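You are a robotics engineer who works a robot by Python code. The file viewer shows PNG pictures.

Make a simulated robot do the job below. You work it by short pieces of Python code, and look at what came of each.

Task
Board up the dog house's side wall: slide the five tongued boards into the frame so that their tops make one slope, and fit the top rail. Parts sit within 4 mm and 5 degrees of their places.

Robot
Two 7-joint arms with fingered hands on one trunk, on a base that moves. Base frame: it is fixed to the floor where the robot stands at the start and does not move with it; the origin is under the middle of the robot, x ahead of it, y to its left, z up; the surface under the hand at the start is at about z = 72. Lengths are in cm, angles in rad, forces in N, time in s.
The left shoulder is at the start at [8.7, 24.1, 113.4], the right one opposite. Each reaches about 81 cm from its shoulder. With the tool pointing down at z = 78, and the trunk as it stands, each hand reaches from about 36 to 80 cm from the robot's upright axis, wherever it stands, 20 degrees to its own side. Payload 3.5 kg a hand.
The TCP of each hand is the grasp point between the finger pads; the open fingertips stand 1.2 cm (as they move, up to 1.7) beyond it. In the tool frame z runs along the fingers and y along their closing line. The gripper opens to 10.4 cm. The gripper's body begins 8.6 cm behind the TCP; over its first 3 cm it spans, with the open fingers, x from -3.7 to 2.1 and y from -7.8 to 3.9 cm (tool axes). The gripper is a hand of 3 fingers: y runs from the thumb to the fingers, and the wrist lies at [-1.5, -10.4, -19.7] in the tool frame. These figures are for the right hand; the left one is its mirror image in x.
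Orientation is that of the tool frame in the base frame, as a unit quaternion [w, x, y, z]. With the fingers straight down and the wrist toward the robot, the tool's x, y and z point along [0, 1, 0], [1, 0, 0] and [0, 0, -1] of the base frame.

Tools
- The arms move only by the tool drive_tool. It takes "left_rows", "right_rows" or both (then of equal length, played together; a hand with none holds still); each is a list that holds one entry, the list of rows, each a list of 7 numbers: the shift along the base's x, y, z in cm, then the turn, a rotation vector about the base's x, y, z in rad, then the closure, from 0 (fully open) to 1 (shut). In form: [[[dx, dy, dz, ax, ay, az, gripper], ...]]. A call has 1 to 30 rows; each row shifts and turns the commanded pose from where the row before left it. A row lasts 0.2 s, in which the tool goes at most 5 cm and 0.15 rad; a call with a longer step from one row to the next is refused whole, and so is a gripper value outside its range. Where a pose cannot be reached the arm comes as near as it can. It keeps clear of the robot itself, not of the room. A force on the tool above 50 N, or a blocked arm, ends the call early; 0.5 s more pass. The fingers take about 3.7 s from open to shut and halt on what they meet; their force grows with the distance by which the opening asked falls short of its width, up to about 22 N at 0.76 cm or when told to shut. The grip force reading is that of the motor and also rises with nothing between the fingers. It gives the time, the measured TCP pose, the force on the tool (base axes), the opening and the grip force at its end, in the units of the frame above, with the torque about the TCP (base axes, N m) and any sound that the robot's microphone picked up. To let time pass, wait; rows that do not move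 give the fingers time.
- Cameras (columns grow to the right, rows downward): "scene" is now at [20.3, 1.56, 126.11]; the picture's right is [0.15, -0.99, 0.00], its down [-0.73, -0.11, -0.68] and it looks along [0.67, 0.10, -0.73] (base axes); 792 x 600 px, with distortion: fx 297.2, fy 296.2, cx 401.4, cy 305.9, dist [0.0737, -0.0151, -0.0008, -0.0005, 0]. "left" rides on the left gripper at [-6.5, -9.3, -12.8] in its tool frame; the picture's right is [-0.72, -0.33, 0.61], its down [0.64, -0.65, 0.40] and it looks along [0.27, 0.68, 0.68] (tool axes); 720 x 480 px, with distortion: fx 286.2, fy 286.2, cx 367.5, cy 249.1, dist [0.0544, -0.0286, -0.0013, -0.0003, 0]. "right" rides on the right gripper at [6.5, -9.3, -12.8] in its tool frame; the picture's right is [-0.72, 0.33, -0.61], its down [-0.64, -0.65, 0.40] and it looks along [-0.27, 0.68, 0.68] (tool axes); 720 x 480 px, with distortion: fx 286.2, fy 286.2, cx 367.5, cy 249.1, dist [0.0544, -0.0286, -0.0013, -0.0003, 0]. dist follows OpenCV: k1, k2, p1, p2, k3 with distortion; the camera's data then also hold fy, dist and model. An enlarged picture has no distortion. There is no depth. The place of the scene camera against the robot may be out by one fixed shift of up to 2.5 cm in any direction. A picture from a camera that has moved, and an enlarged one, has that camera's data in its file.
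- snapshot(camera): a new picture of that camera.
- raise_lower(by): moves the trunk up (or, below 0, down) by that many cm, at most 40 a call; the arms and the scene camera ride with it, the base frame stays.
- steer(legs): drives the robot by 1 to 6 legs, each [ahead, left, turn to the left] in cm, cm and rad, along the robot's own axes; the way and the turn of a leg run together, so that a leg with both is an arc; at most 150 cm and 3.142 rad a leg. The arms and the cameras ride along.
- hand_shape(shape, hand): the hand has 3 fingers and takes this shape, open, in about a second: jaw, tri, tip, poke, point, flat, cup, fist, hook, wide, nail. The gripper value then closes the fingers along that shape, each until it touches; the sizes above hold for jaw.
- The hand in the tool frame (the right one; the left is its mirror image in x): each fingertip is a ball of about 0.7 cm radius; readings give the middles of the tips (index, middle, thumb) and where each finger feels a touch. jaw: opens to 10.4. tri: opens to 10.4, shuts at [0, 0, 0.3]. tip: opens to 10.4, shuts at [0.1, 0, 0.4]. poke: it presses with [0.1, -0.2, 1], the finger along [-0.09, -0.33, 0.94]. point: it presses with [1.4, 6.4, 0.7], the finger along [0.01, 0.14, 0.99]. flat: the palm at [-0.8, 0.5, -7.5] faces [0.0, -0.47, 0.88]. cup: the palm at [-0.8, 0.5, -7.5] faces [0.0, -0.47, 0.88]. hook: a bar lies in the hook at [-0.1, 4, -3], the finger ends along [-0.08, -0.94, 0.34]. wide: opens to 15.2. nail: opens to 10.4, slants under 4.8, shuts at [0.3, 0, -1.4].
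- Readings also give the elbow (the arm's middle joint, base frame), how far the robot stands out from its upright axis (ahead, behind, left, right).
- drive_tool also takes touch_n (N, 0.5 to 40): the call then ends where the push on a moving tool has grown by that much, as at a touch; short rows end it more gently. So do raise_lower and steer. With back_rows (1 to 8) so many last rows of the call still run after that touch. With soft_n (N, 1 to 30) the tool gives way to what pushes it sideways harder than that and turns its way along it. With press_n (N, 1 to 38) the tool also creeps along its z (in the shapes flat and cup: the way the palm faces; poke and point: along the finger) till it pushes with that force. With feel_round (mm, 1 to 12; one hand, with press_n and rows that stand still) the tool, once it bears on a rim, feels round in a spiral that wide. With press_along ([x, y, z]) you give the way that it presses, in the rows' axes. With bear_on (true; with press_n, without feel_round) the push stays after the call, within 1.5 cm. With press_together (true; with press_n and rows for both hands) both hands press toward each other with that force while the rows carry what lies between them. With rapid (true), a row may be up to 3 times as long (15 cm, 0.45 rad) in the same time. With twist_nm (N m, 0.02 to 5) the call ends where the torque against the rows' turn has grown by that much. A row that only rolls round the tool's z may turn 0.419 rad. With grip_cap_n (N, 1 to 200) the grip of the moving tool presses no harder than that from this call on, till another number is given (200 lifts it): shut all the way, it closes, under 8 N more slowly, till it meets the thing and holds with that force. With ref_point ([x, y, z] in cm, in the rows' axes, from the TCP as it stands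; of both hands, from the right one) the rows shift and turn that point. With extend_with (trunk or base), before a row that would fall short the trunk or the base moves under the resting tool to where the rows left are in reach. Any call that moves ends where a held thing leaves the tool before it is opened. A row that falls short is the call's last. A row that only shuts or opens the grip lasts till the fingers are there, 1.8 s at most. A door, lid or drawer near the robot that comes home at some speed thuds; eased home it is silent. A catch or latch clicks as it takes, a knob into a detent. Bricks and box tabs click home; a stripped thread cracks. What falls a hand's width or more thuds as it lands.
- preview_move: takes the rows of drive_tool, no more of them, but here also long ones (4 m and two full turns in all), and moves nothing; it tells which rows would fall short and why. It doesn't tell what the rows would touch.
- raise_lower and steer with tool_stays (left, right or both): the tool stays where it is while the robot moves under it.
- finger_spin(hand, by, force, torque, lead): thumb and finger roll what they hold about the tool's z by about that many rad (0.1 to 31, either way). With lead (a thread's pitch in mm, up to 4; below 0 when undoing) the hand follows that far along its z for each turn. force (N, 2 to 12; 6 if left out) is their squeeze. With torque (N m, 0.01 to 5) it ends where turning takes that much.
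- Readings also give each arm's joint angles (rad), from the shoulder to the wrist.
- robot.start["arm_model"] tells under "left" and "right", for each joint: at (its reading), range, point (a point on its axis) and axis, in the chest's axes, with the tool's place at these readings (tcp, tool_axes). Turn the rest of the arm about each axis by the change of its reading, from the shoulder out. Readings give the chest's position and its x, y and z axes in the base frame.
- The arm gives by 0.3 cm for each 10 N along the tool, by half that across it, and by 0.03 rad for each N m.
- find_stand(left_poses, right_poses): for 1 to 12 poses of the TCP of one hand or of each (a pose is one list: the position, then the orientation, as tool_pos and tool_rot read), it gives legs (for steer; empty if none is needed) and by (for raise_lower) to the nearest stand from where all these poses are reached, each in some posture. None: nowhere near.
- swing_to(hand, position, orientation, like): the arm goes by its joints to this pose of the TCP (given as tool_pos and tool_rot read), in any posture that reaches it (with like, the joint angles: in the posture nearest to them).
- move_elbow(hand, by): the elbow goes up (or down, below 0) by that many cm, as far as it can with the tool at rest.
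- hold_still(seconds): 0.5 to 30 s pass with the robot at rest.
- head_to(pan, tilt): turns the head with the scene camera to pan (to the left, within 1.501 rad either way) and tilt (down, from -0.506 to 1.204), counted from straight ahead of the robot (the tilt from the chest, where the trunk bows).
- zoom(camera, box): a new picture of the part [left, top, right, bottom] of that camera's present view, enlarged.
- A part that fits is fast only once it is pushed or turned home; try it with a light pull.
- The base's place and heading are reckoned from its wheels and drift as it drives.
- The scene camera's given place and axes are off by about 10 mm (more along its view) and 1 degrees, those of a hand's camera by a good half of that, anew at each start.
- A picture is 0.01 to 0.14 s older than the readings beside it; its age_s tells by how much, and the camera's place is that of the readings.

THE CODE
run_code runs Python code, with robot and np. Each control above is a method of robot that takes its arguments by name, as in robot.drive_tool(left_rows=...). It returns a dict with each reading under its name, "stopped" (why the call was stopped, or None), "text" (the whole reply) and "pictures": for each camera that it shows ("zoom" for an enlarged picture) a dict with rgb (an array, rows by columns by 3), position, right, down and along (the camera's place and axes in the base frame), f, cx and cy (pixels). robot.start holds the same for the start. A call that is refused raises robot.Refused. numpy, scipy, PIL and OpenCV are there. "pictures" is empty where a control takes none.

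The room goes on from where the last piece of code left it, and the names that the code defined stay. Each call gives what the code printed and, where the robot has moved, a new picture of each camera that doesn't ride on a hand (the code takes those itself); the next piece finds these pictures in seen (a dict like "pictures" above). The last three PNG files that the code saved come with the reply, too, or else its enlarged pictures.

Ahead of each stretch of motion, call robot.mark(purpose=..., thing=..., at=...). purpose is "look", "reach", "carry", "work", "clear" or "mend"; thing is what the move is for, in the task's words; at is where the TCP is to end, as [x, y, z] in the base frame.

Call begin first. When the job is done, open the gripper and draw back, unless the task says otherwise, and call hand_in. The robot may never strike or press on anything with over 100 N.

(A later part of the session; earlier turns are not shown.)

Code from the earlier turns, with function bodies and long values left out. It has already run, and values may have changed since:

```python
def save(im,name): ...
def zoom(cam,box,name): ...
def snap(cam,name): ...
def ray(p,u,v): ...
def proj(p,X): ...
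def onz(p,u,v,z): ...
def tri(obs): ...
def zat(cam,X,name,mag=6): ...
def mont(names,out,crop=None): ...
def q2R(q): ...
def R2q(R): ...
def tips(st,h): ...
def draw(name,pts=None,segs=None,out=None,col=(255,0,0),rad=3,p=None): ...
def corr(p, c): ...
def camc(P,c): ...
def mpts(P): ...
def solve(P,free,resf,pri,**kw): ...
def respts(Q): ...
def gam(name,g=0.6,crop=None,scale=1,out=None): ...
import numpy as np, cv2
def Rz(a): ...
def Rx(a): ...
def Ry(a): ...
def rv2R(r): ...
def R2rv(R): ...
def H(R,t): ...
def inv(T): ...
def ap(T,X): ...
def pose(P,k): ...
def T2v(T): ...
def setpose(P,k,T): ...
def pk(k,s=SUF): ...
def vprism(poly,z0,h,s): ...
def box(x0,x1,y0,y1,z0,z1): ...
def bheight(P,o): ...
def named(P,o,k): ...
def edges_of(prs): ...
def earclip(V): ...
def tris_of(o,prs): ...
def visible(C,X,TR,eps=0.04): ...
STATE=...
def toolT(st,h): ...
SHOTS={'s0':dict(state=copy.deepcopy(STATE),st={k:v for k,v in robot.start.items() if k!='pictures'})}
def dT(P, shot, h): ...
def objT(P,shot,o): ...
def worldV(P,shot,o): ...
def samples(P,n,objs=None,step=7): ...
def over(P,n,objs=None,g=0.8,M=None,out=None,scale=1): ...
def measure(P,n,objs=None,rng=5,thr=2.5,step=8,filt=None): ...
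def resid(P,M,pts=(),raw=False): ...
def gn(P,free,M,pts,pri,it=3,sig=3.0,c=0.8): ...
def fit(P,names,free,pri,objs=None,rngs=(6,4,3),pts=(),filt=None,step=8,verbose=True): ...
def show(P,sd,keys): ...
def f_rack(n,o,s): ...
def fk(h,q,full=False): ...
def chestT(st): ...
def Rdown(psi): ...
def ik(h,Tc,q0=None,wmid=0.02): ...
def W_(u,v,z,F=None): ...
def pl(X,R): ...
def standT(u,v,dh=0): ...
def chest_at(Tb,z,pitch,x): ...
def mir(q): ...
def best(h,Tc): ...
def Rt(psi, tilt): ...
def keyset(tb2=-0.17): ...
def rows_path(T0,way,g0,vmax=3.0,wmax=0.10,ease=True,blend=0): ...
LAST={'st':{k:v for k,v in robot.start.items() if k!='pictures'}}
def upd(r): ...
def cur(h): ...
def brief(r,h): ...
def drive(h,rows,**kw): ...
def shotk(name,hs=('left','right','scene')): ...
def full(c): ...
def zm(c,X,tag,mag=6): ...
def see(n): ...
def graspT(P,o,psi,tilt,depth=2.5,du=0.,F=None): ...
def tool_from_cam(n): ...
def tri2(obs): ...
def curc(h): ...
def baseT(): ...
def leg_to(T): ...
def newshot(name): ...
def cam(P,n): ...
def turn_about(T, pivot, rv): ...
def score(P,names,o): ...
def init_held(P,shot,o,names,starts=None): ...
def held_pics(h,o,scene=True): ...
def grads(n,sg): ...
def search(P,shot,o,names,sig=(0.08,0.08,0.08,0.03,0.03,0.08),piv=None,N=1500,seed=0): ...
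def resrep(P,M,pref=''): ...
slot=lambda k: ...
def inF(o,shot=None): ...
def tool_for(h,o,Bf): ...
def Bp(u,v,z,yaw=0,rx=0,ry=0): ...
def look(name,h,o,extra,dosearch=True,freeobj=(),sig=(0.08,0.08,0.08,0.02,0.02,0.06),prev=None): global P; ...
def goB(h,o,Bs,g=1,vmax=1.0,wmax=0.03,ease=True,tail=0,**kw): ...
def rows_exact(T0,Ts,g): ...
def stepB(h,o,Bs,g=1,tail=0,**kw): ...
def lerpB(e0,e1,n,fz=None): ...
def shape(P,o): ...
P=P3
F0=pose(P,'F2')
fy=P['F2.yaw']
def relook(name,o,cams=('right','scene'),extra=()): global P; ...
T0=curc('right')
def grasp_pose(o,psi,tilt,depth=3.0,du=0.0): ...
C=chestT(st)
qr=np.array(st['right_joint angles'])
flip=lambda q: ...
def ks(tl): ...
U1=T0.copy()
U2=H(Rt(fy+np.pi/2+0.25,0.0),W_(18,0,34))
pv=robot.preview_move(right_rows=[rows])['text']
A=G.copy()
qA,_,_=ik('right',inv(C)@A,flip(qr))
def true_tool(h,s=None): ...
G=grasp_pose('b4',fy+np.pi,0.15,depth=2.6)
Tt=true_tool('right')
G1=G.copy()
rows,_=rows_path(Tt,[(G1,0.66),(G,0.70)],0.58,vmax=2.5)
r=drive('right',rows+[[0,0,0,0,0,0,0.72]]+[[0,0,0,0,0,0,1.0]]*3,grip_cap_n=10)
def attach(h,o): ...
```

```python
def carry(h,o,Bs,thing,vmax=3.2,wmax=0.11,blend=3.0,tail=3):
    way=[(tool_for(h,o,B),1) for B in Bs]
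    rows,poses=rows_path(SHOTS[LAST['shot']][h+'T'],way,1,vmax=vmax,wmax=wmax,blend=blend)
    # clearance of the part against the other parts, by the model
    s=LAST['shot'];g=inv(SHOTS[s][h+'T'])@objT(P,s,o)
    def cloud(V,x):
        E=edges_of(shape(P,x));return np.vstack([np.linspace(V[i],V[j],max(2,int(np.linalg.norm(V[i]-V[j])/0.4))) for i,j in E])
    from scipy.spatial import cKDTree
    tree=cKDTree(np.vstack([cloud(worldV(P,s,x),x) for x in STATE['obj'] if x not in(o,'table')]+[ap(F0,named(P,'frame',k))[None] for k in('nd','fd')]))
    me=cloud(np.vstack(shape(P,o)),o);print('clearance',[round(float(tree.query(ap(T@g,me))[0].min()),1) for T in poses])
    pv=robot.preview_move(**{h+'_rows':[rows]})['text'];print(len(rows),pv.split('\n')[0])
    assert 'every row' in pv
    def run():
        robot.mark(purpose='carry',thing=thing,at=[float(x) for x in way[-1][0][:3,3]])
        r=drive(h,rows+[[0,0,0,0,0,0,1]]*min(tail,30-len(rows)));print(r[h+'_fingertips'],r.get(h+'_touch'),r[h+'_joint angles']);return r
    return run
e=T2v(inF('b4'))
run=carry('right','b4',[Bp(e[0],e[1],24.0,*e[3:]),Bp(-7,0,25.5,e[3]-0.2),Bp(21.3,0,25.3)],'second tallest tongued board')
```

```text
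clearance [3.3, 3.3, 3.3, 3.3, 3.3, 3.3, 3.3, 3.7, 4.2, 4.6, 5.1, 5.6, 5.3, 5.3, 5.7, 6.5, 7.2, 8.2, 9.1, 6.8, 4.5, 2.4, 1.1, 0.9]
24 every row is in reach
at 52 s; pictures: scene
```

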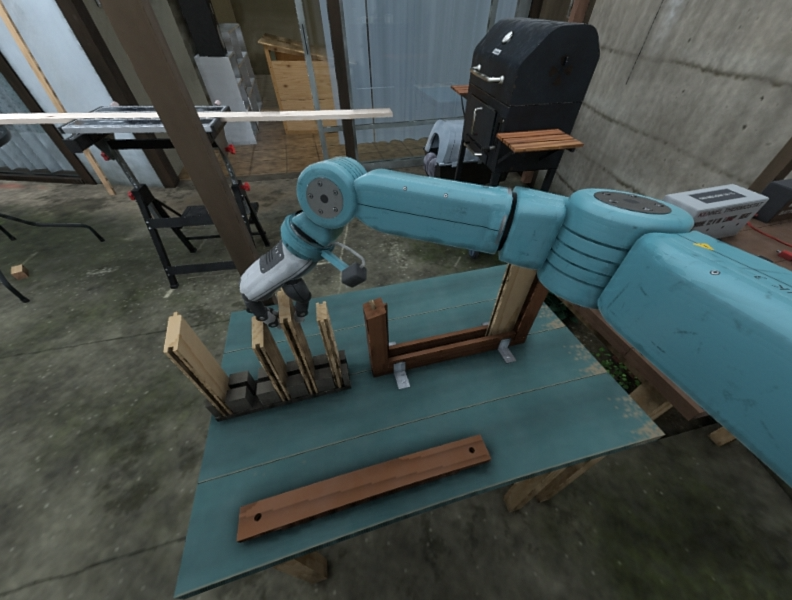

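```python
r=run()
EX={'scene':[('fb',(27,0,10),5),('np',(1,0,10),5),('rb',(12,-21,2),4)],'right':[('np',(0,0,12),5),('sill',(12,0,3),5),('fp',(31,0,22),5),('rb',(9,-21,2),5)]}
look('d3','right','b4',EX,freeobj=['b2'],sig=(0.12,0.1,0.08,0.025,0.025,0.08))
over(P,'d3_s_bot');over(P,'d3_r_bot')
```

```text
t 57.6 stopped: None pos [93.4, 14.23, 115.98] rot [0.074, 0.065, 0.995, -0.007] F [-0.1, 0.4, -1.3] M [-0.03, 0.01, -0.01] w 0.99 gf 10.0
[[0.45, 1.09, 0.39], [-1.14, 1.22, 0.35], [0.11, -1.51, 0.34]] [[0.54, 0.55, 0.34], [-1.03, 0.62, 0.37], [0.0, -1.03, 0.33]] [2.236, 0.915, -1.478, 1.677, 1.363, -1.632, 0.689]
search [ 0.013 -0.012  0.004  0.001 -0.012  0.014] 1197
d3_r_top table:20/0.20 b2:2/0.28 b4:226/0.26
d3_r_mid frame:106/0.20 table:21/0.22 b2:113/0.15 b4:359/0.17
d3_r_bot frame:152/0.21 b2:170/0.15 b4:384/0.29
d3_s_top b4:270/0.17
d3_s_mid frame:44/0.30 b2:25/0.28 b4:344/0.15
d3_s_bot frame:136/0.15 table:62/0.15 b2:233/0.14 b4:244/0.19
d3_s_fb frame:375/0.14 table:85/0.13 b2:283/0.16 b4:36/0.18
d3_s_np frame:391/0.12 table:70/0.29 b5:239/0.20
d3_s_rb frame:5/0.58 table:155/0.16 rail:161/0.11
d3_r_np frame:132/0.39
d3_r_sill frame:429/0.19
d3_r_fp frame:175/0.11 table:15/0.10 b2:137/0.15 b4:93/0.11
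corr [[ 0.065 -0.078  0.066  0.037 -0.379  0.459]
 [-0.014 -0.023 -0.001  0.301 -0.309  0.378]] ['right', 'scene']
change in hand: turn [ 0.001 -0.012  0.012] foot [0.234 0.009 0.007] TCP in part [-0.085  0.237 18.68 ]
b4 in frame [21.794 -0.108 25.308  0.017 -0.003 -0.017]
b2 in frame [27.306 -0.041  2.237  0.003  0.     0.   ]
at 58 s; pictures: scene, o_d3_s_bot.png, o_d3_r_bot.png
```

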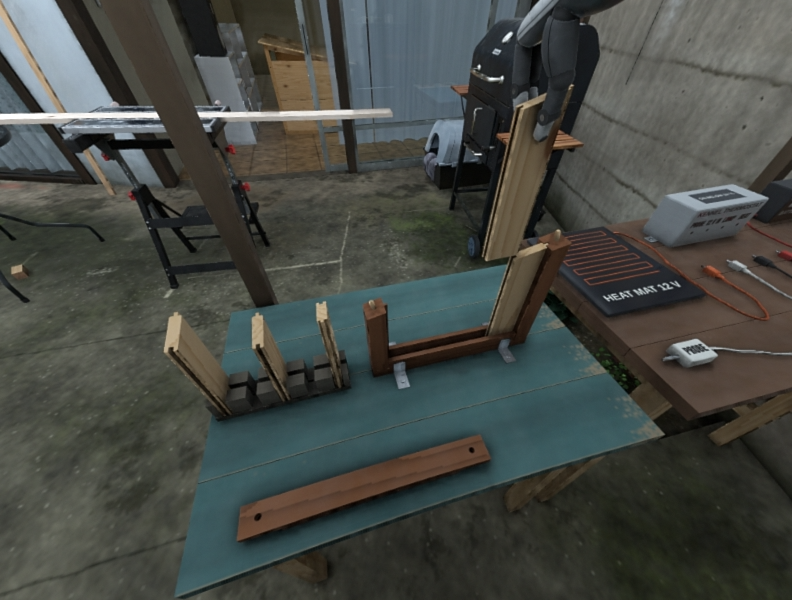

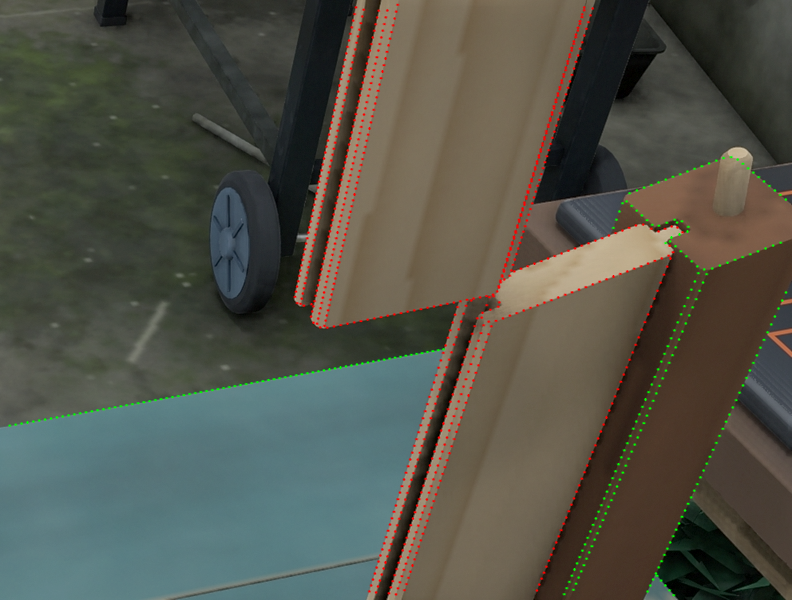

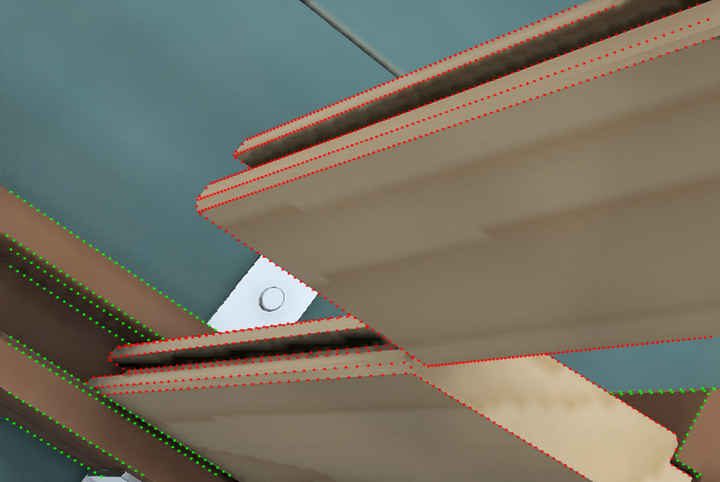

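```python
def gap(o,nb):
    B=inF(o);N=inF(nb) if nb!='frame' else None
    t=ap(B,[P['W']/2+0.35,0,0]);sh=ap(B,[P['W']/2,0,0])
    z=min(t[2],ap(N,[-P['W']/2,0,bheight(P,nb)-0.7])[2])
    g=ap(N,[-P['W']/2+0.25,0,z-N[2,3]]);f=ap(N,[-P['W']/2,0,z-N[2,3]])
    print(f'tongue v {t[1]:.3f} groove v {g[1]:.3f} diff {t[1]-g[1]:.3f}; shoulder gap {f[0]-sh[0]:.3f}; foot above groove top {t[2]-ap(N,[-2.2,0,bheight(P,nb)-0.55])[2]:.2f}')
gap('b4','b2')
robot.mark(purpose='work',thing='second tallest tongued board into the frame',at=[float(x) for x in tool_for('right','b4',Bp(21.68,0,2.24))[:3,3]])
e=T2v(inF('b4'))
r=stepB('right','b4',lerpB(e,[21.53,-0.048,24.8,0,0,0],3),tail=2,touch_n=2.5)
look('d4','right','b4',EX,freeobj=['b2'],sig=(0.08,0.08,0.08,0.01,0.01,0.03));gap('b4','b2')
```

```text
tongue v -0.054 groove v -0.057 diff 0.003; shoulder gap -0.097; foot above groove top 0.89
t 58.8 stopped: None pos [93.41, 14.25, 115.24] rot [0.065, 0.072, 0.995, -0.002] F [0.8, 0.5, -0.4] M [-0.01, -0.01, 0.0] w 0.99 gf 9.7
search [ 0.009  0.012 -0.017 -0.     0.002  0.   ] 1176
d4_r_top table:21/0.13 b2:2/0.13 b4:225/0.23
d4_r_mid frame:111/0.20 table:22/0.08 b2:117/0.16 b4:344/0.18
d4_r_bot frame:156/0.19 b2:179/0.13 b4:342/0.25
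d4_s_top b4:278/0.21
d4_s_mid frame:43/0.29 b2:28/0.28 b4:347/0.16
d4_s_bot frame:138/0.15 table:62/0.14 b2:233/0.13 b4:245/0.22
d4_s_fb frame:376/0.14 table:85/0.13 b2:280/0.15 b4:44/0.23
d4_s_np frame:387/0.10 table:70/0.26 b5:241/0.21
d4_s_rb frame:5/0.62 table:154/0.15 rail:161/0.10
d4_r_np frame:139/0.37
d4_r_sill frame:416/0.18
d4_r_fp frame:195/0.11 table:16/0.09 b2:153/0.13 b4:90/0.18
corr [[-0.058 -0.05  -0.111  0.466  0.69   1.31 ]
 [-0.008 -0.038  0.004  0.334 -0.163  0.34 ]] ['right', 'scene']
change in hand: turn [-0.     0.001 -0.   ] foot [-0.023 -0.003 -0.002] TCP in part [-0.085  0.236 18.682]
b4 in frame [21.447 -0.004 24.794  0.004  0.003  0.004]
b2 in frame [27.302 -0.044  2.237  0.003  0.     0.   ]
tongue v 0.010 groove v -0.054 diff 0.064; shoulder gap 0.253; foot above groove top 0.31
at 59 s; pictures: scene, 331_zoom.png, 332_zoom.png, 333_zoom.png
```

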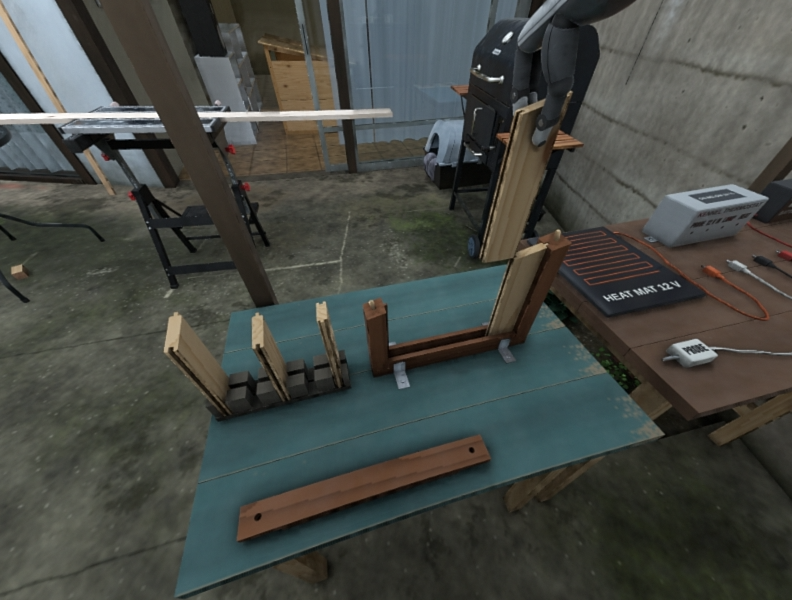

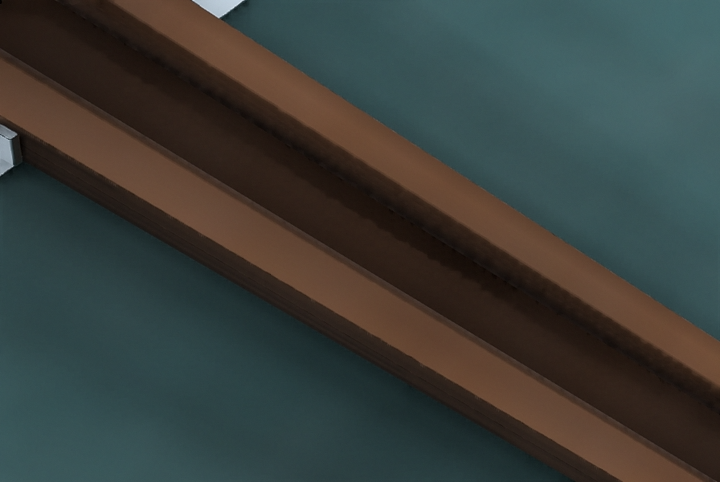

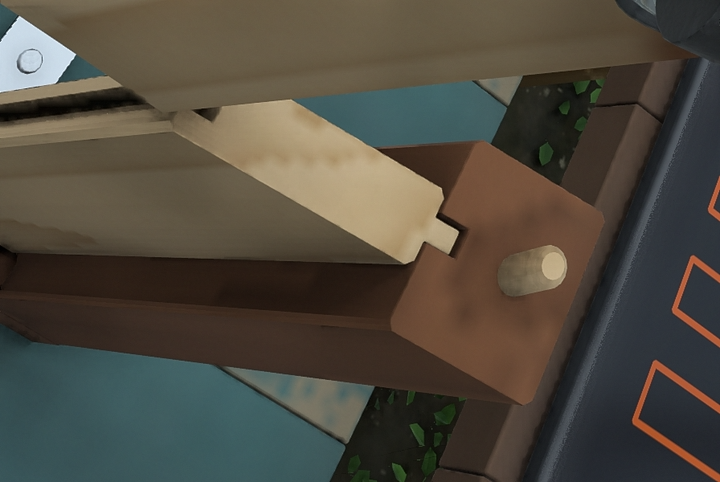

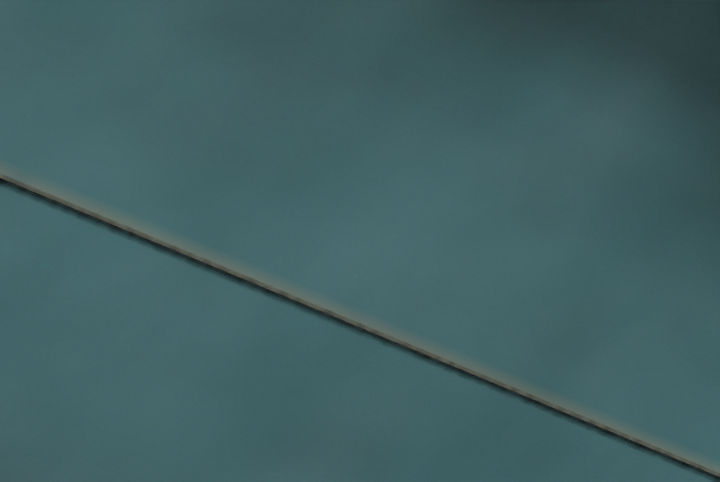

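```python
e=T2v(inF('b4'))
r=stepB('right','b4',[Bp(21.55,-0.064,z,*e[3:]) for z in (24.72,24.55,24.3,24.0,23.6,23.1,22.6)],tail=2,touch_n=2.5);print(r.get('right_mean force'),r['right_fingertips'])
EX={'scene':[('fb',(27,0,10),5),('ft',(27,0,23),5),('np',(1,0,10),5),('rb',(12,-21,2),4)],'right':[('np',(0,0,10),5),('sill',(12,0,3),5),('fp',(31,0,22),5)]}
look('d5','right','b4',EX,freeobj=['b2'],sig=(0.08,0.08,0.08,0.01,0.01,0.03));gap('b4','b2')
over(P,'d5_s_bot');over(P,'d5_r_bot')
```

```text
t 60.8 stopped: None pos [93.62, 14.36, 112.99] rot [0.065, 0.071, 0.995, -0.002] F [-0.3, 0.5, -1.9] M [-0.01, 0.01, -0.01] w 0.99 gf 10.1
[0.15, 0.0, -0.94] [[0.45, 1.09, 0.39], [-1.14, 1.22, 0.35], [0.11, -1.51, 0.34]]
search [-0.009  0.     0.001 -0.    -0.001  0.003] 1198
d5_r_top table:25/0.12 b2:7/0.06 b4:230/0.27
d5_r_mid frame:130/0.20 table:20/0.07 b2:130/0.17 b4:347/0.20
d5_r_bot frame:163/0.21 b2:172/0.14 b4:334/0.25
d5_s_top b4:274/0.19
d5_s_mid frame:68/0.16 table:6/0.13 b2:57/0.13 b4:339/0.18
d5_s_bot frame:157/0.13 table:52/0.19 b2:269/0.15 b4:215/0.20
d5_s_fb frame:374/0.13 table:66/0.15 b2:267/0.15 b4:73/0.08
d5_s_ft frame:149/0.17 table:37/0.07 b2:232/0.14 b4:225/0.13
d5_s_np frame:388/0.10 table:70/0.24 b5:241/0.20
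d5_s_rb frame:7/0.64 table:152/0.13 rail:161/0.13
d5_r_np frame:153/0.36
d5_r_sill frame:417/0.20
d5_r_fp frame:188/0.10 table:15/0.38 b2:132/0.14 b4:74/0.09
corr [[-0.097 -0.013  0.048  2.532 -1.326  2.906]
 [-0.003 -0.026  0.002  0.353 -0.083  0.321]] ['right', 'scene']
change in hand: turn [-0.    -0.001  0.   ] foot [ 0.026 -0.003  0.003] TCP in part [-0.084  0.238 18.68 ]
b4 in frame [21.619 -0.004 22.573  0.005  0.003  0.002]
b2 in frame [27.304 -0.045  2.233  0.003 -0.     0.   ]
tongue v 0.012 groove v -0.053 diff 0.065; shoulder gap 0.081; foot above groove top -1.90
at 61 s; pictures: scene, o_d5_s_bot.png, o_d5_r_bot.png
```

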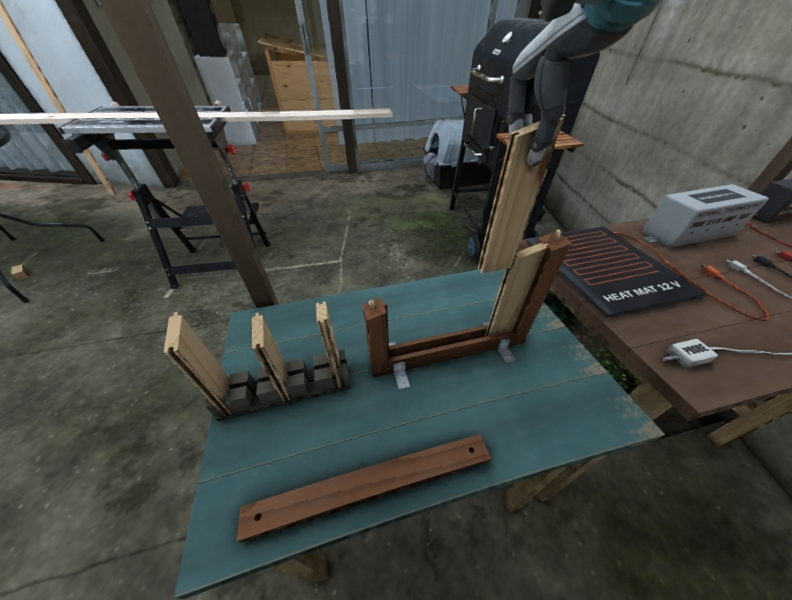

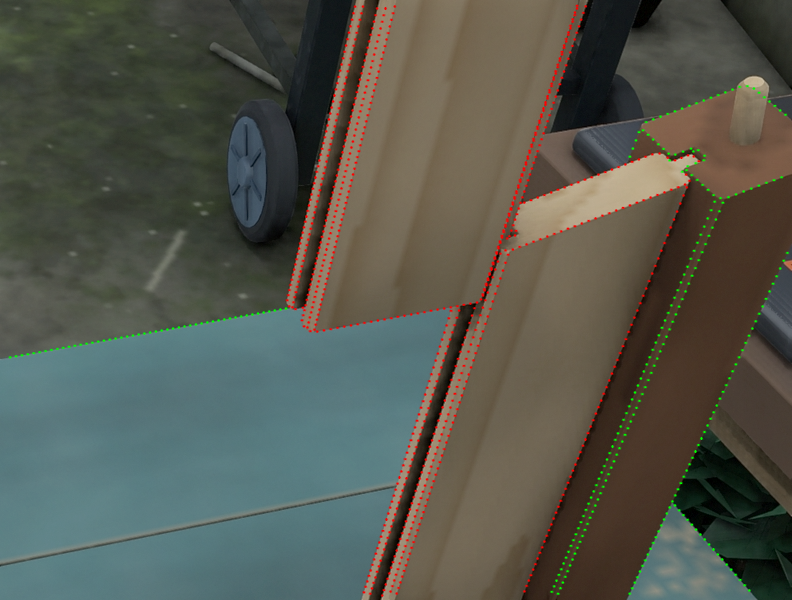

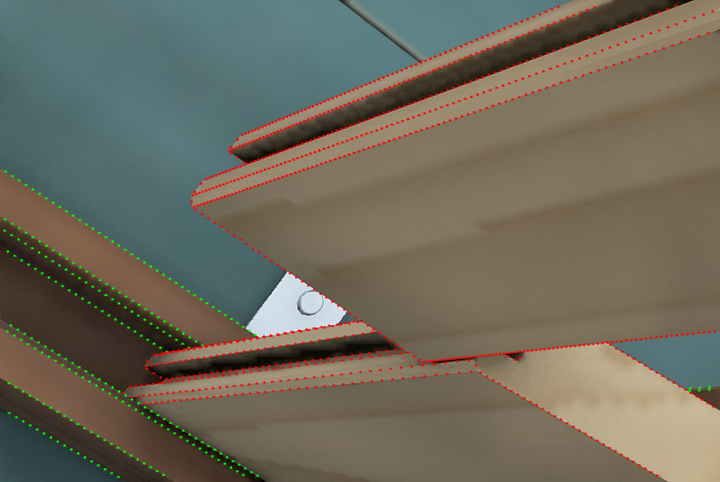

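```python
def slide(h,o,u,v=-0.02,zend=2.5,touch=4):
    e=T2v(inF(o));zs=list(np.linspace(e[2],5.2,int((e[2]-5.2)/1.5)+2)[1:])+[4.7,4.3,3.8,3.3,2.85,zend]
    Bs=[]
    for i,z in enumerate(zs):
        f=min(1,(i+1)/4);x=e+(np.array([u,v,0,0,0,0])-e)*f;x[2]=z;Bs.append(Bp(*x))
    r=stepB(h,o,Bs,tail=2,touch_n=touch);print(r.get(h+'_mean force'),r[h+'_fingertips']);return r
r=slide('right','b4',21.66,-0.03)
EX={'scene':[('fb',(27,0,10),5),('ft',(27,0,23),5),('np',(1,0,10),5),('rb',(12,-21,2),4)],'right':[('np',(0,0,6),5),('sill',(12,0,3),4),('fp',(29,0,15),4)]}
look('d6','right','b4',EX,freeobj=['b2'],sig=(0.1,0.1,0.1,0.015,0.015,0.04));gap('b4','b2')
over(P,'d6_s_bot');over(P,'d6_s_top')
```

```text
t 69.5 stopped: None pos [93.53, 14.4, 92.96] rot [0.065, 0.077, 0.995, -0.003] F [0.1, 0.2, -0.6] M [-0.02, 0.01, 0.01] w 0.99 gf 9.7
[0.07, 0.26, -1.1] [[0.45, 1.09, 0.39], [-1.14, 1.22, 0.35], [0.11, -1.51, 0.34]]
not in view right np
search [ 0.024  0.037 -0.055 -0.005  0.012  0.001] 1006
d6_r_top table:11/2.48 b2:71/0.14 b4:204/0.25
d6_r_mid frame:220/0.24 table:8/2.68 b2:110/0.16 b4:318/0.14
d6_r_bot frame:308/0.46 b2:70/0.20 b4:328/0.30
d6_s_top frame:240/0.16 table:64/0.12 b2:135/0.11 b4:185/0.11
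d6_s_mid frame:376/0.15 table:64/0.15 b2:127/0.12 b4:188/0.13
d6_s_bot frame:393/0.27 b2:91/0.20 b4:178/0.12
d6_s_fb frame:319/0.15 table:66/0.17 b2:109/0.12 b4:187/0.15
d6_s_ft frame:129/0.16 table:36/0.09 b2:124/0.12 b4:140/0.13
d6_s_np frame:372/0.09 table:70/0.28 b4:2/0.37 b5:251/0.22
d6_s_rb frame:7/0.57 table:154/0.14 rail:161/0.12
d6_r_sill frame:377/0.27 b4:76/0.24
d6_r_fp frame:252/0.22 table:3/0.39 b2:138/0.11 b4:5/0.13
corr [[-0.066 -0.064  0.157  0.07  -0.483  2.039]
 [-0.004 -0.032  0.017  0.216 -0.022  0.364]] ['right', 'scene']
change in hand: turn [-0.003  0.01  -0.   ] foot [-0.18  -0.054 -0.01 ] TCP in part [-0.092  0.232 18.691]
b4 in frame [21.423 -0.044  2.461 -0.005 -0.001  0.013]
b2 in frame [27.298 -0.043  2.231  0.003 -0.     0.001]
tongue v -0.058 groove v -0.050 diff -0.008; shoulder gap 0.264; foot above groove top -22.05
at 70 s; pictures: scene, o_d6_s_bot.png, o_d6_s_top.png
```

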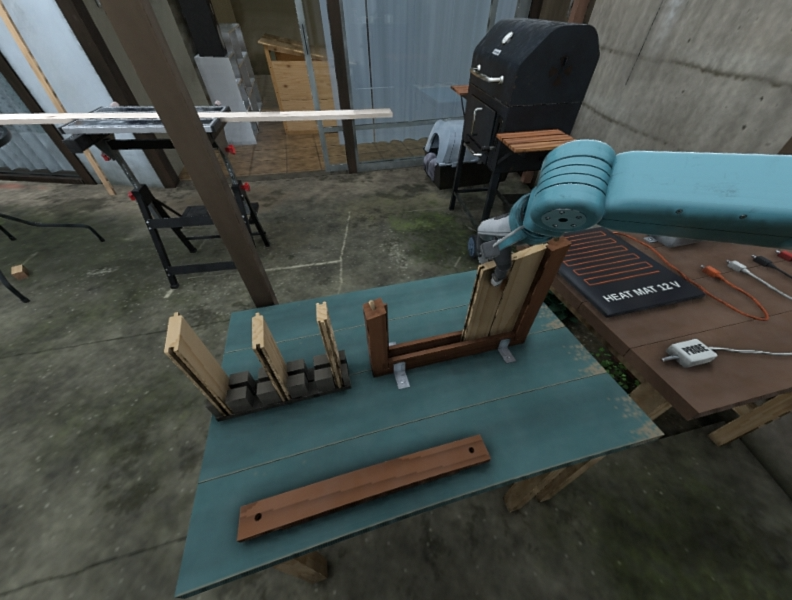

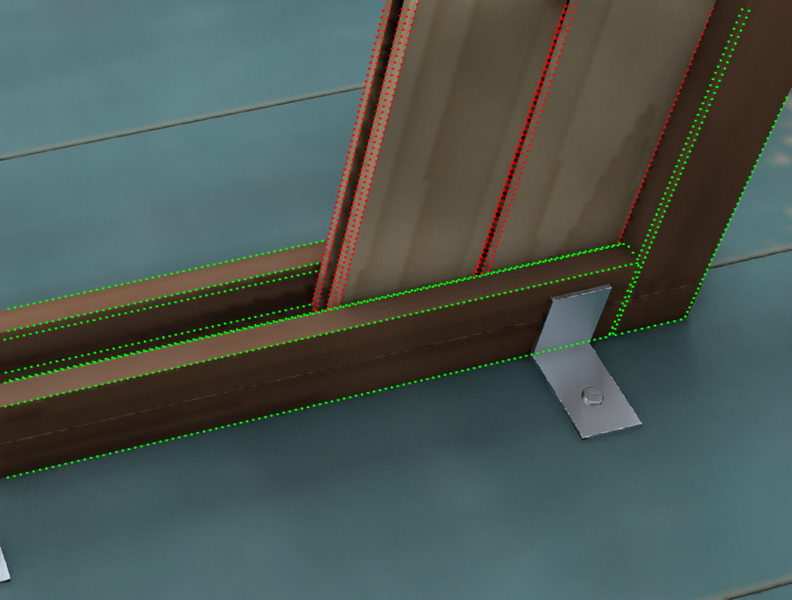

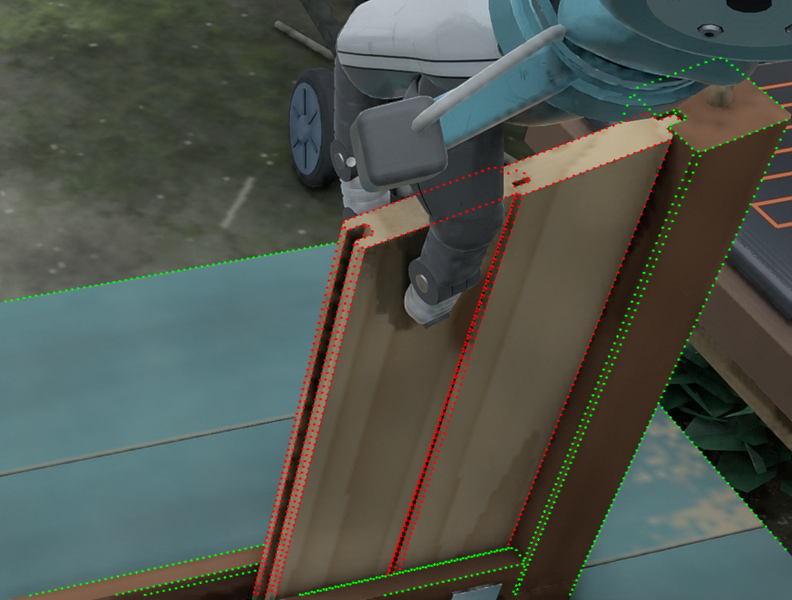

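```python
e=T2v(inF('b4'))
tgt=[21.72,-0.04,2.42,0,0,-0.003]
r=stepB('right','b4',lerpB(e,tgt,3)+[Bp(tgt[0],tgt[1],z,*tgt[3:]) for z in (2.34,2.25,2.16,2.08)],tail=2,touch_n=3);print(r.get('right_mean force'))
EX['right']=EX['right'][1:]
look('d7','right','b4',EX,freeobj=['b2'],sig=(0.1,0.1,0.1,0.01,0.01,0.03));gap('b4','b2')
over(P,'d7_s_bot')
```

```text
t 71.5 stopped: None pos [93.5, 14.28, 92.75] rot [0.073, 0.076, 0.994, -0.005] F [-0.5, -0.2, 2.0] M [-0.02, 0.01, 0.01] w 0.99 gf 9.7
[-0.23, 0.36, 2.3]
search [0.016 0.011 0.008 0.004 0.005 0.002] 986
d7_r_top table:14/1.48 b2:27/0.19 b4:229/0.25
d7_r_mid frame:253/0.26 table:13/1.21 b2:63/0.14 b4:331/0.17
d7_r_bot frame:312/0.48 b2:22/0.54 b4:334/0.29
d7_s_top frame:236/0.13 table:65/0.16 b2:77/0.13 b4:177/0.14
d7_s_mid frame:371/0.19 table:64/0.16 b2:68/0.10 b4:181/0.17
d7_s_bot frame:373/0.19 b2:21/0.16 b4:173/0.12
d7_s_fb frame:323/0.13 table:66/0.22 b2:58/0.15 b4:179/0.14
d7_s_ft frame:120/0.17 table:37/0.13 b2:66/0.12 b4:133/0.16
d7_s_np frame:375/0.09 table:70/0.31 b5:244/0.21
d7_s_rb frame:8/0.59 table:153/0.15 rail:162/0.11
d7_r_sill frame:375/0.28 b4:72/0.23
d7_r_fp frame:243/0.14 table:2/0.02 b2:104/0.12 b4:30/0.23
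corr [[-0.001  0.08  -0.109  0.519  0.671  3.191]
 [-0.004 -0.029  0.02   0.074 -0.131  0.308]] ['right', 'scene']
change in hand: turn [0.003 0.005 0.003] foot [-0.076  0.061  0.025] TCP in part [-0.101  0.229 18.665]
b4 in frame [21.697 -0.051  2.243 -0.002 -0.001  0.001]
b2 in frame [27.289 -0.046  2.244  0.001  0.     0.001]
tongue v -0.058 groove v -0.049 diff -0.010; shoulder gap -0.020; foot above groove top -22.24
at 72 s; pictures: scene, o_d7_s_bot.png
```

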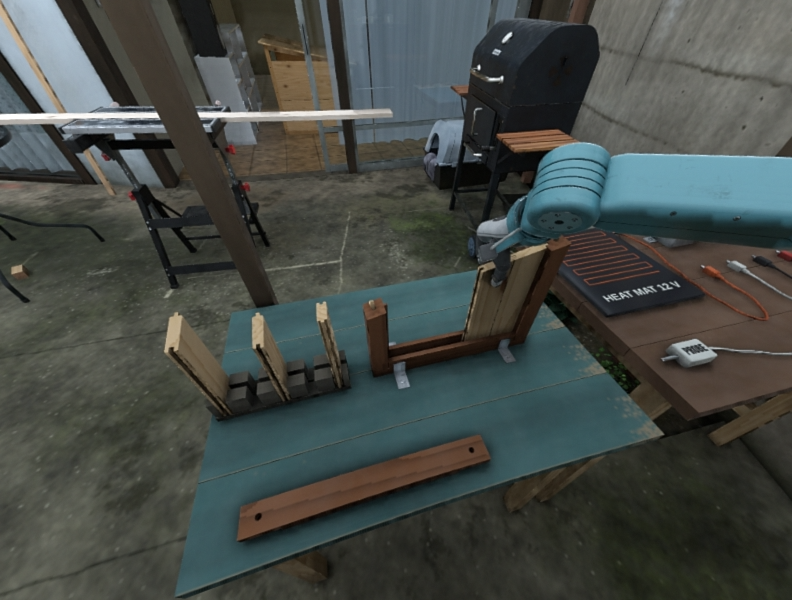

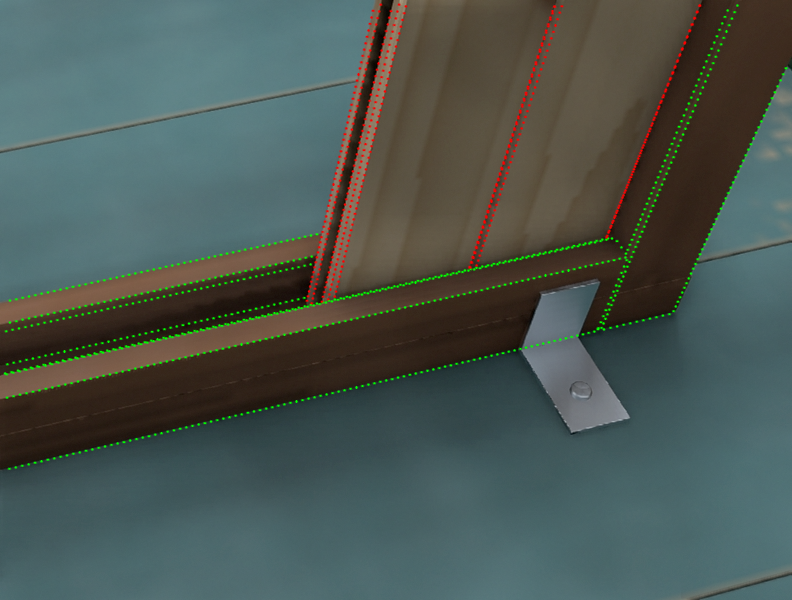

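```python
def detach(o):
    setpose(P,o+'s',inF(o));STATE['obj'][o]=('F',o+'s')
detach('b4')
T0=true_tool('right')
G=grasp_pose('b1',fy+np.pi,0.25,depth=2.8);A=G.copy();A[2,3]+=7
U=T0.copy();U[2,3]+=7.5;U[:3,3]-=1.0*F0[:3,0]
rows,_=rows_path(T0,[(U,0.58),(A,0.58)],0.58,vmax=3.2,wmax=0.11,blend=2.5)
Gh=G.copy();Gh[2,3]+=10;Gh2=G.copy();Gh2[:3,3]+=[0,0,22]+4*F0[:3,0]
pv=robot.preview_move(right_rows=[rows+rows_exact(A,[G,Gh,Gh2],1)])['text'];print(len(rows),pv)
assert 'every row' in pv
robot.mark(purpose='clear',thing='second tallest tongued board',at=[float(x) for x in U[:3,3]])
r=drive('right',[[0,0,0,0,0,0,0.58]])
assert r['right_gripper_width']>3
robot.mark(purpose='reach',thing='middle tongued board',at=[float(x) for x in G[:3,3]])
r=drive('right',rows+[[0,0,0,0,0,0,0.58]]);print(r['right_joint angles'],r['right_elbow'],r['chest position'])
look('e1','right',None,{'scene':[('fp',(24,0,22),5),('fb',(24,0,8),5),('np',(1,0,10),5),('rb',(12,-21,2),4),('b1',(-25,0,14),4)],'right':[('b1',(-28,0,18),4),('b1f',(-28,0,5),4),('c1',(-30,-22,0),5),('c2',(-30,22,0),5)]},freeobj=['b4'])
over(P,full('right'));over(P,'e1_s_fb')
print(T2v(inv(G)@true_tool('right')))
```

```text
20 every row is in reach
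right fingertips at the last pose, as now bent (base frame): [[46.3, 19.6, 111.6], [46.4, 21.2, 112.0], [48.9, 19.8, 111.8]]
t 73.1 stopped: None pos [93.65, 14.35, 92.59] rot [0.073, 0.076, 0.994, -0.005] F [-0.4, 0.6, 1.0] M [0.02, -0.02, -0.01] w 4.1 gf 0.1
t 77.6 stopped: None pos [43.36, 20.5, 96.99] rot [0.095, -0.658, 0.743, 0.083] F [0.0, 0.1, 0.4] M [0.0, -0.04, -0.01] w 4.1 gf 0.1
[1.765, -0.248, -1.428, 0.829, 1.597, -1.002, -0.592] [74.74, -2.25, 113.82] [57.7, -31.18, 113.57]
not in view right c1
e1_s_fp table:6/1.74 b4:2/0.17
e1_s_fb frame:219/0.10 table:7/2.09 b2:2/0.09 b4:35/0.10
e1_s_np frame:398/0.15 table:60/0.27 b5:246/0.19
e1_s_rb frame:4/0.56 table:152/0.14 rail:161/0.12
e1_s_b1 table:76/0.19 b1:229/0.17 b3:219/0.11 b5:51/0.19
e1_r_b1 table:29/0.14 b1:172/0.20
e1_r_b1f table:30/0.11 b1:162/0.32
e1_r_c2 table:53/0.06
corr [[ 0.001 -0.047  0.015  0.533  0.127  0.561]
 [-0.03  -0.015  0.021  0.113  1.442  1.175]] ['scene', 'right']
b4 in frame [21.686 -0.044  2.243 -0.002 -0.     0.002]
[-1.74   0.137 -6.723 -0.009 -0.002 -0.003]
at 78 s; pictures: scene, o_e1_right.png, o_e1_s_fb.png
```

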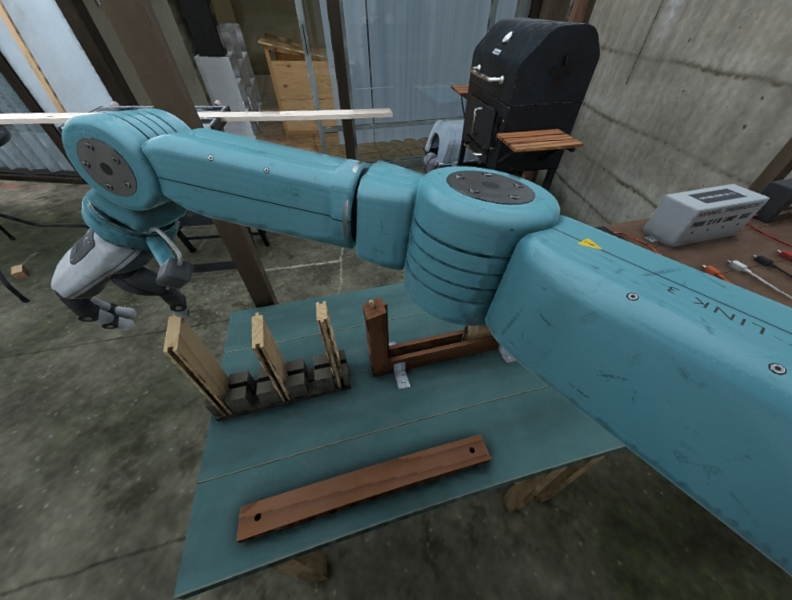

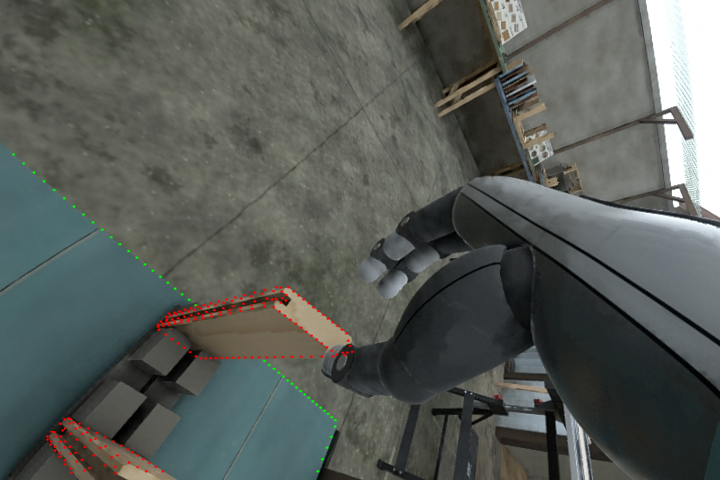

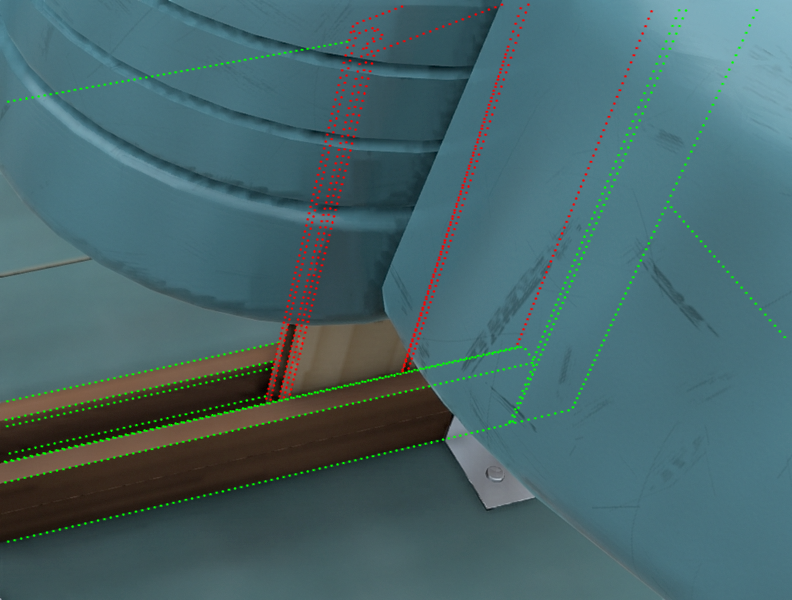

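```python
def pinch(h,o,G,thing,g0=0.58):
    Tt=true_tool(h);G1=G.copy();G1[2,3]+=4.5
    rows,_=rows_path(Tt,[(G1,0.64),(G,0.70)],g0,vmax=2.2)
    robot.mark(purpose='reach',thing=thing,at=[float(x) for x in G[:3,3]])
    r=drive(h,rows+[[0,0,0,0,0,0,0.72]]+[[0,0,0,0,0,0,1.0]]*3,grip_cap_n=10);print(r[h+'_fingertips'],r.get(h+'_touch'),r.get(h+'_mean force'))
    attach(h,o);return r
r=pinch('right','b1',G,'middle tongued board')
look('e2','right','b1',{'scene':[('b3',(-13,0,10),5),('rb',(0,-21,2),4)],'right':[('c2',(-30,22,0),5)]},sig=(0.08,0.08,0.08,0.01,0.01,0.03))
over(P,'e2_s_top')
e=T2v(inF('b1'))
run=carry('right','b1',[Bp(e[0],e[1],12.0,*e[3:]),Bp(e[0]+4,e[1],23.5,*e[3:]),Bp(15.7,0,23.9)],'middle tongued board')
```

```text
t 81.2 stopped: None pos [43.64, 20.24, 90.19] rot [0.091, -0.654, 0.746, 0.082] F [0.0, -1.2, 0.2] M [-0.02, 0.02, -0.01] w 1.14 gf 9.9
[[0.58, 1.03, 0.4], [-1.11, 1.1, 0.27], [-0.06, -1.49, 0.26]] [[0.53, 0.56, 0.5], [-1.15, 0.64, 0.32], [-0.06, -0.94, 0.26]] [0.17, -0.13, 0.1]
TCP in part [-0.06   0.212 17.166]
search [ 0.03  -0.145  0.058 -0.    -0.003 -0.024] 755
e2_r_top table:11/0.07 b1:171/0.35
e2_r_mid table:47/0.23 b1:259/0.25
e2_r_bot table:7/0.55 b1:235/0.24
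e2_s_top table:58/0.25 b1:197/0.23 b3:139/0.18
e2_s_mid table:46/0.35 b1:218/0.26 b3:273/0.15
e2_s_bot table:32/0.86 b1:240/0.29 b3:246/0.19
e2_s_b3 frame:119/0.17 table:71/0.13 b1:22/0.09 b3:280/0.15 b5:248/0.22
e2_s_rb table:136/0.18 rail:244/0.12
e2_r_c2 table:56/0.04
corr [[-0.126 -0.039  0.046  0.345  1.3    1.74 ]
 [ 0.027 -0.047  0.018  0.551  0.331  0.614]] ['right', 'scene']
change in hand: turn [-0.003 -0.    -0.016] foot [-0.053 -0.278  0.149] TCP in part [-0.011  0.444 17.019]
b1 in frame [-28.395  -0.382   1.416   1.556  -0.003  -0.001]
clearance [8.2, 8.2, 8.2, 8.1, 7.5, 6.6, 5.6, 5.3, 4.9, 4.4, 4.6, 5.2, 3.8, 3.2, 3.1, 3.7, 3.7, 3.7, 4.4, 5.4, 5.5, 2.9, 1.3, 1.0]
24 every row is in reach
at 81 s; pictures: scene, o_e2_s_top.png
```

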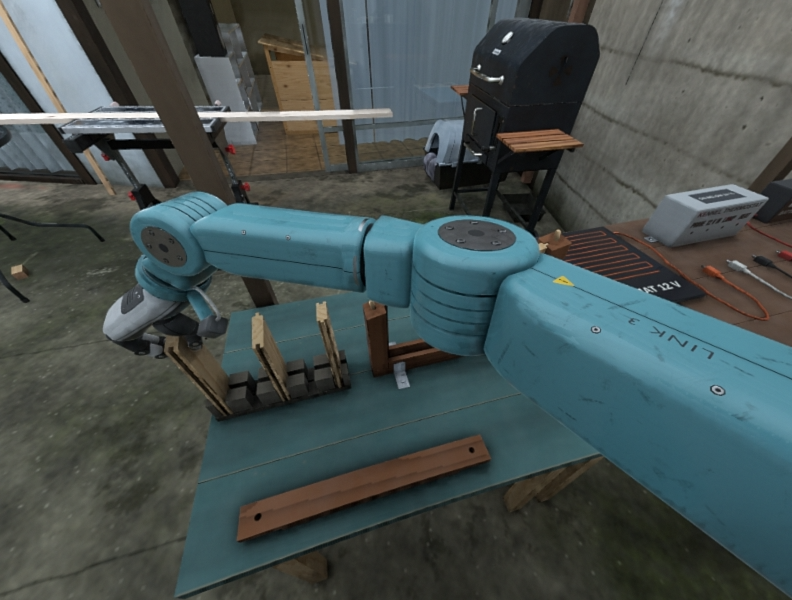

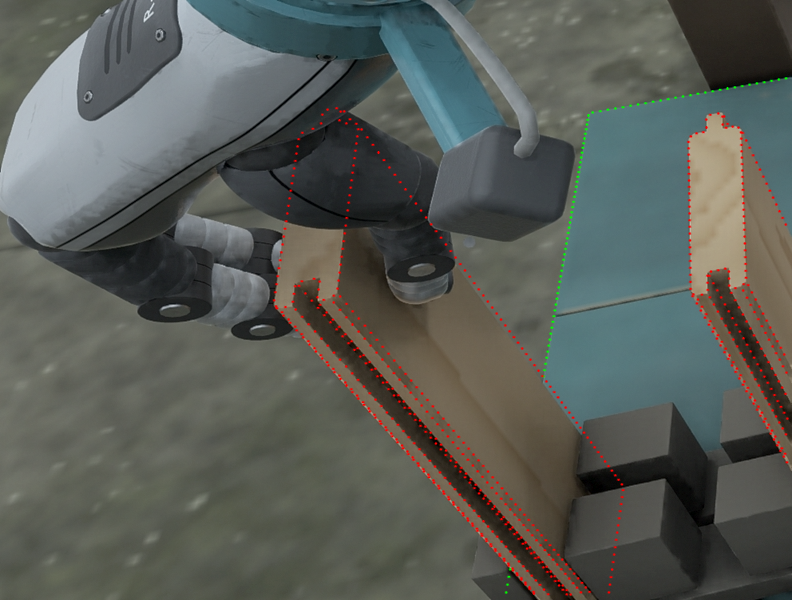

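```python
r=run()
EX={'scene':[('fb',(24,0,10),5),('ft',(27,0,23),5),('np',(1,0,10),5),('rb',(12,-21,2),4)],'right':[('np',(0,0,12),5),('sill',(9,0,3),5),('fp',(29,0,23),4),('fb',(28,-1,5),5),('b5',(-9,0,12),5)]}
look('e3','right','b1',EX,freeobj=['b4','b2'],sig=(0.12,0.15,0.12,0.02,0.02,0.06));gap('b1','b4')
over(P,'e3_s_bot');over(P,'e3_r_bot')
```

```text
t 86.7 stopped: None pos [87.8, 15.13, 112.72] rot [0.123, 0.059, 0.991, -0.005] F [0.0, 1.0, -1.0] M [-0.01, 0.0, 0.0] w 1.1 gf 10.3
[[0.51, 0.91, 0.46], [-1.16, 1.11, 0.39], [0.0, -1.62, 0.43]] [[0.58, 0.63, 0.36], [-1.09, 0.6, 0.4], [-0.08, -1.03, 0.28]] [2.396, 0.77, -1.798, 1.765, 1.393, -1.511, 0.885]
not in view right b5
search [ 0.366  0.197 -0.114 -0.016 -0.011  0.021] 1225
e3_r_top table:24/0.16 b1:236/0.37 b4:3/0.13
e3_r_mid frame:65/0.24 table:29/0.15 b1:359/0.19 b2:39/0.12 b4:100/0.16
e3_r_bot frame:104/0.20 b1:361/0.29 b2:3/0.64 b4:203/0.23
e3_s_top b1:324/0.21
e3_s_mid frame:32/0.20 b1:406/0.17 b2:45/0.16 b4:36/0.16
e3_s_bot frame:28/0.10 table:39/0.22 b1:270/0.19 b2:68/0.10 b4:187/0.14
e3_s_fb frame:373/0.16 table:49/0.13 b1:82/0.12 b2:52/0.06 b4:191/0.12
e3_s_ft frame:144/0.14 table:21/0.11 b1:276/0.13 b2:74/0.09 b4:143/0.15
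e3_s_np frame:399/0.11 table:70/0.25 b5:239/0.19
e3_s_rb frame:7/0.62 table:154/0.15 rail:162/0.11
e3_r_np frame:209/0.24
e3_r_sill frame:386/0.24 b4:4/0.13
e3_r_fp frame:179/0.14 table:23/0.35 b1:69/0.07 b2:110/0.09 b4:64/0.17
e3_r_fb frame:278/0.17 table:5/0.31 b1:47/0.08 b2:69/0.10 b4:236/0.19
corr [[-0.131 -0.083 -0.032  0.884  0.839  1.782]
 [-0.016 -0.021  0.002  0.294 -0.086  0.289]] ['right', 'scene']
change in hand: turn [-0.015 -0.011  0.019] foot [ 0.563 -0.078 -0.089] TCP in part [-0.381  0.267 17.119]
b1 in frame [16.378 -0.302 23.783  0.015 -0.016 -0.014]
b4 in frame [21.694 -0.047  2.233 -0.003 -0.     0.001]
b2 in frame [27.294 -0.04   2.234  0.    -0.     0.001]
tongue v -0.255 groove v -0.038 diff -0.217; shoulder gap -0.281; foot above groove top 0.78
at 87 s; pictures: scene, o_e3_s_bot.png, o_e3_r_bot.png
```

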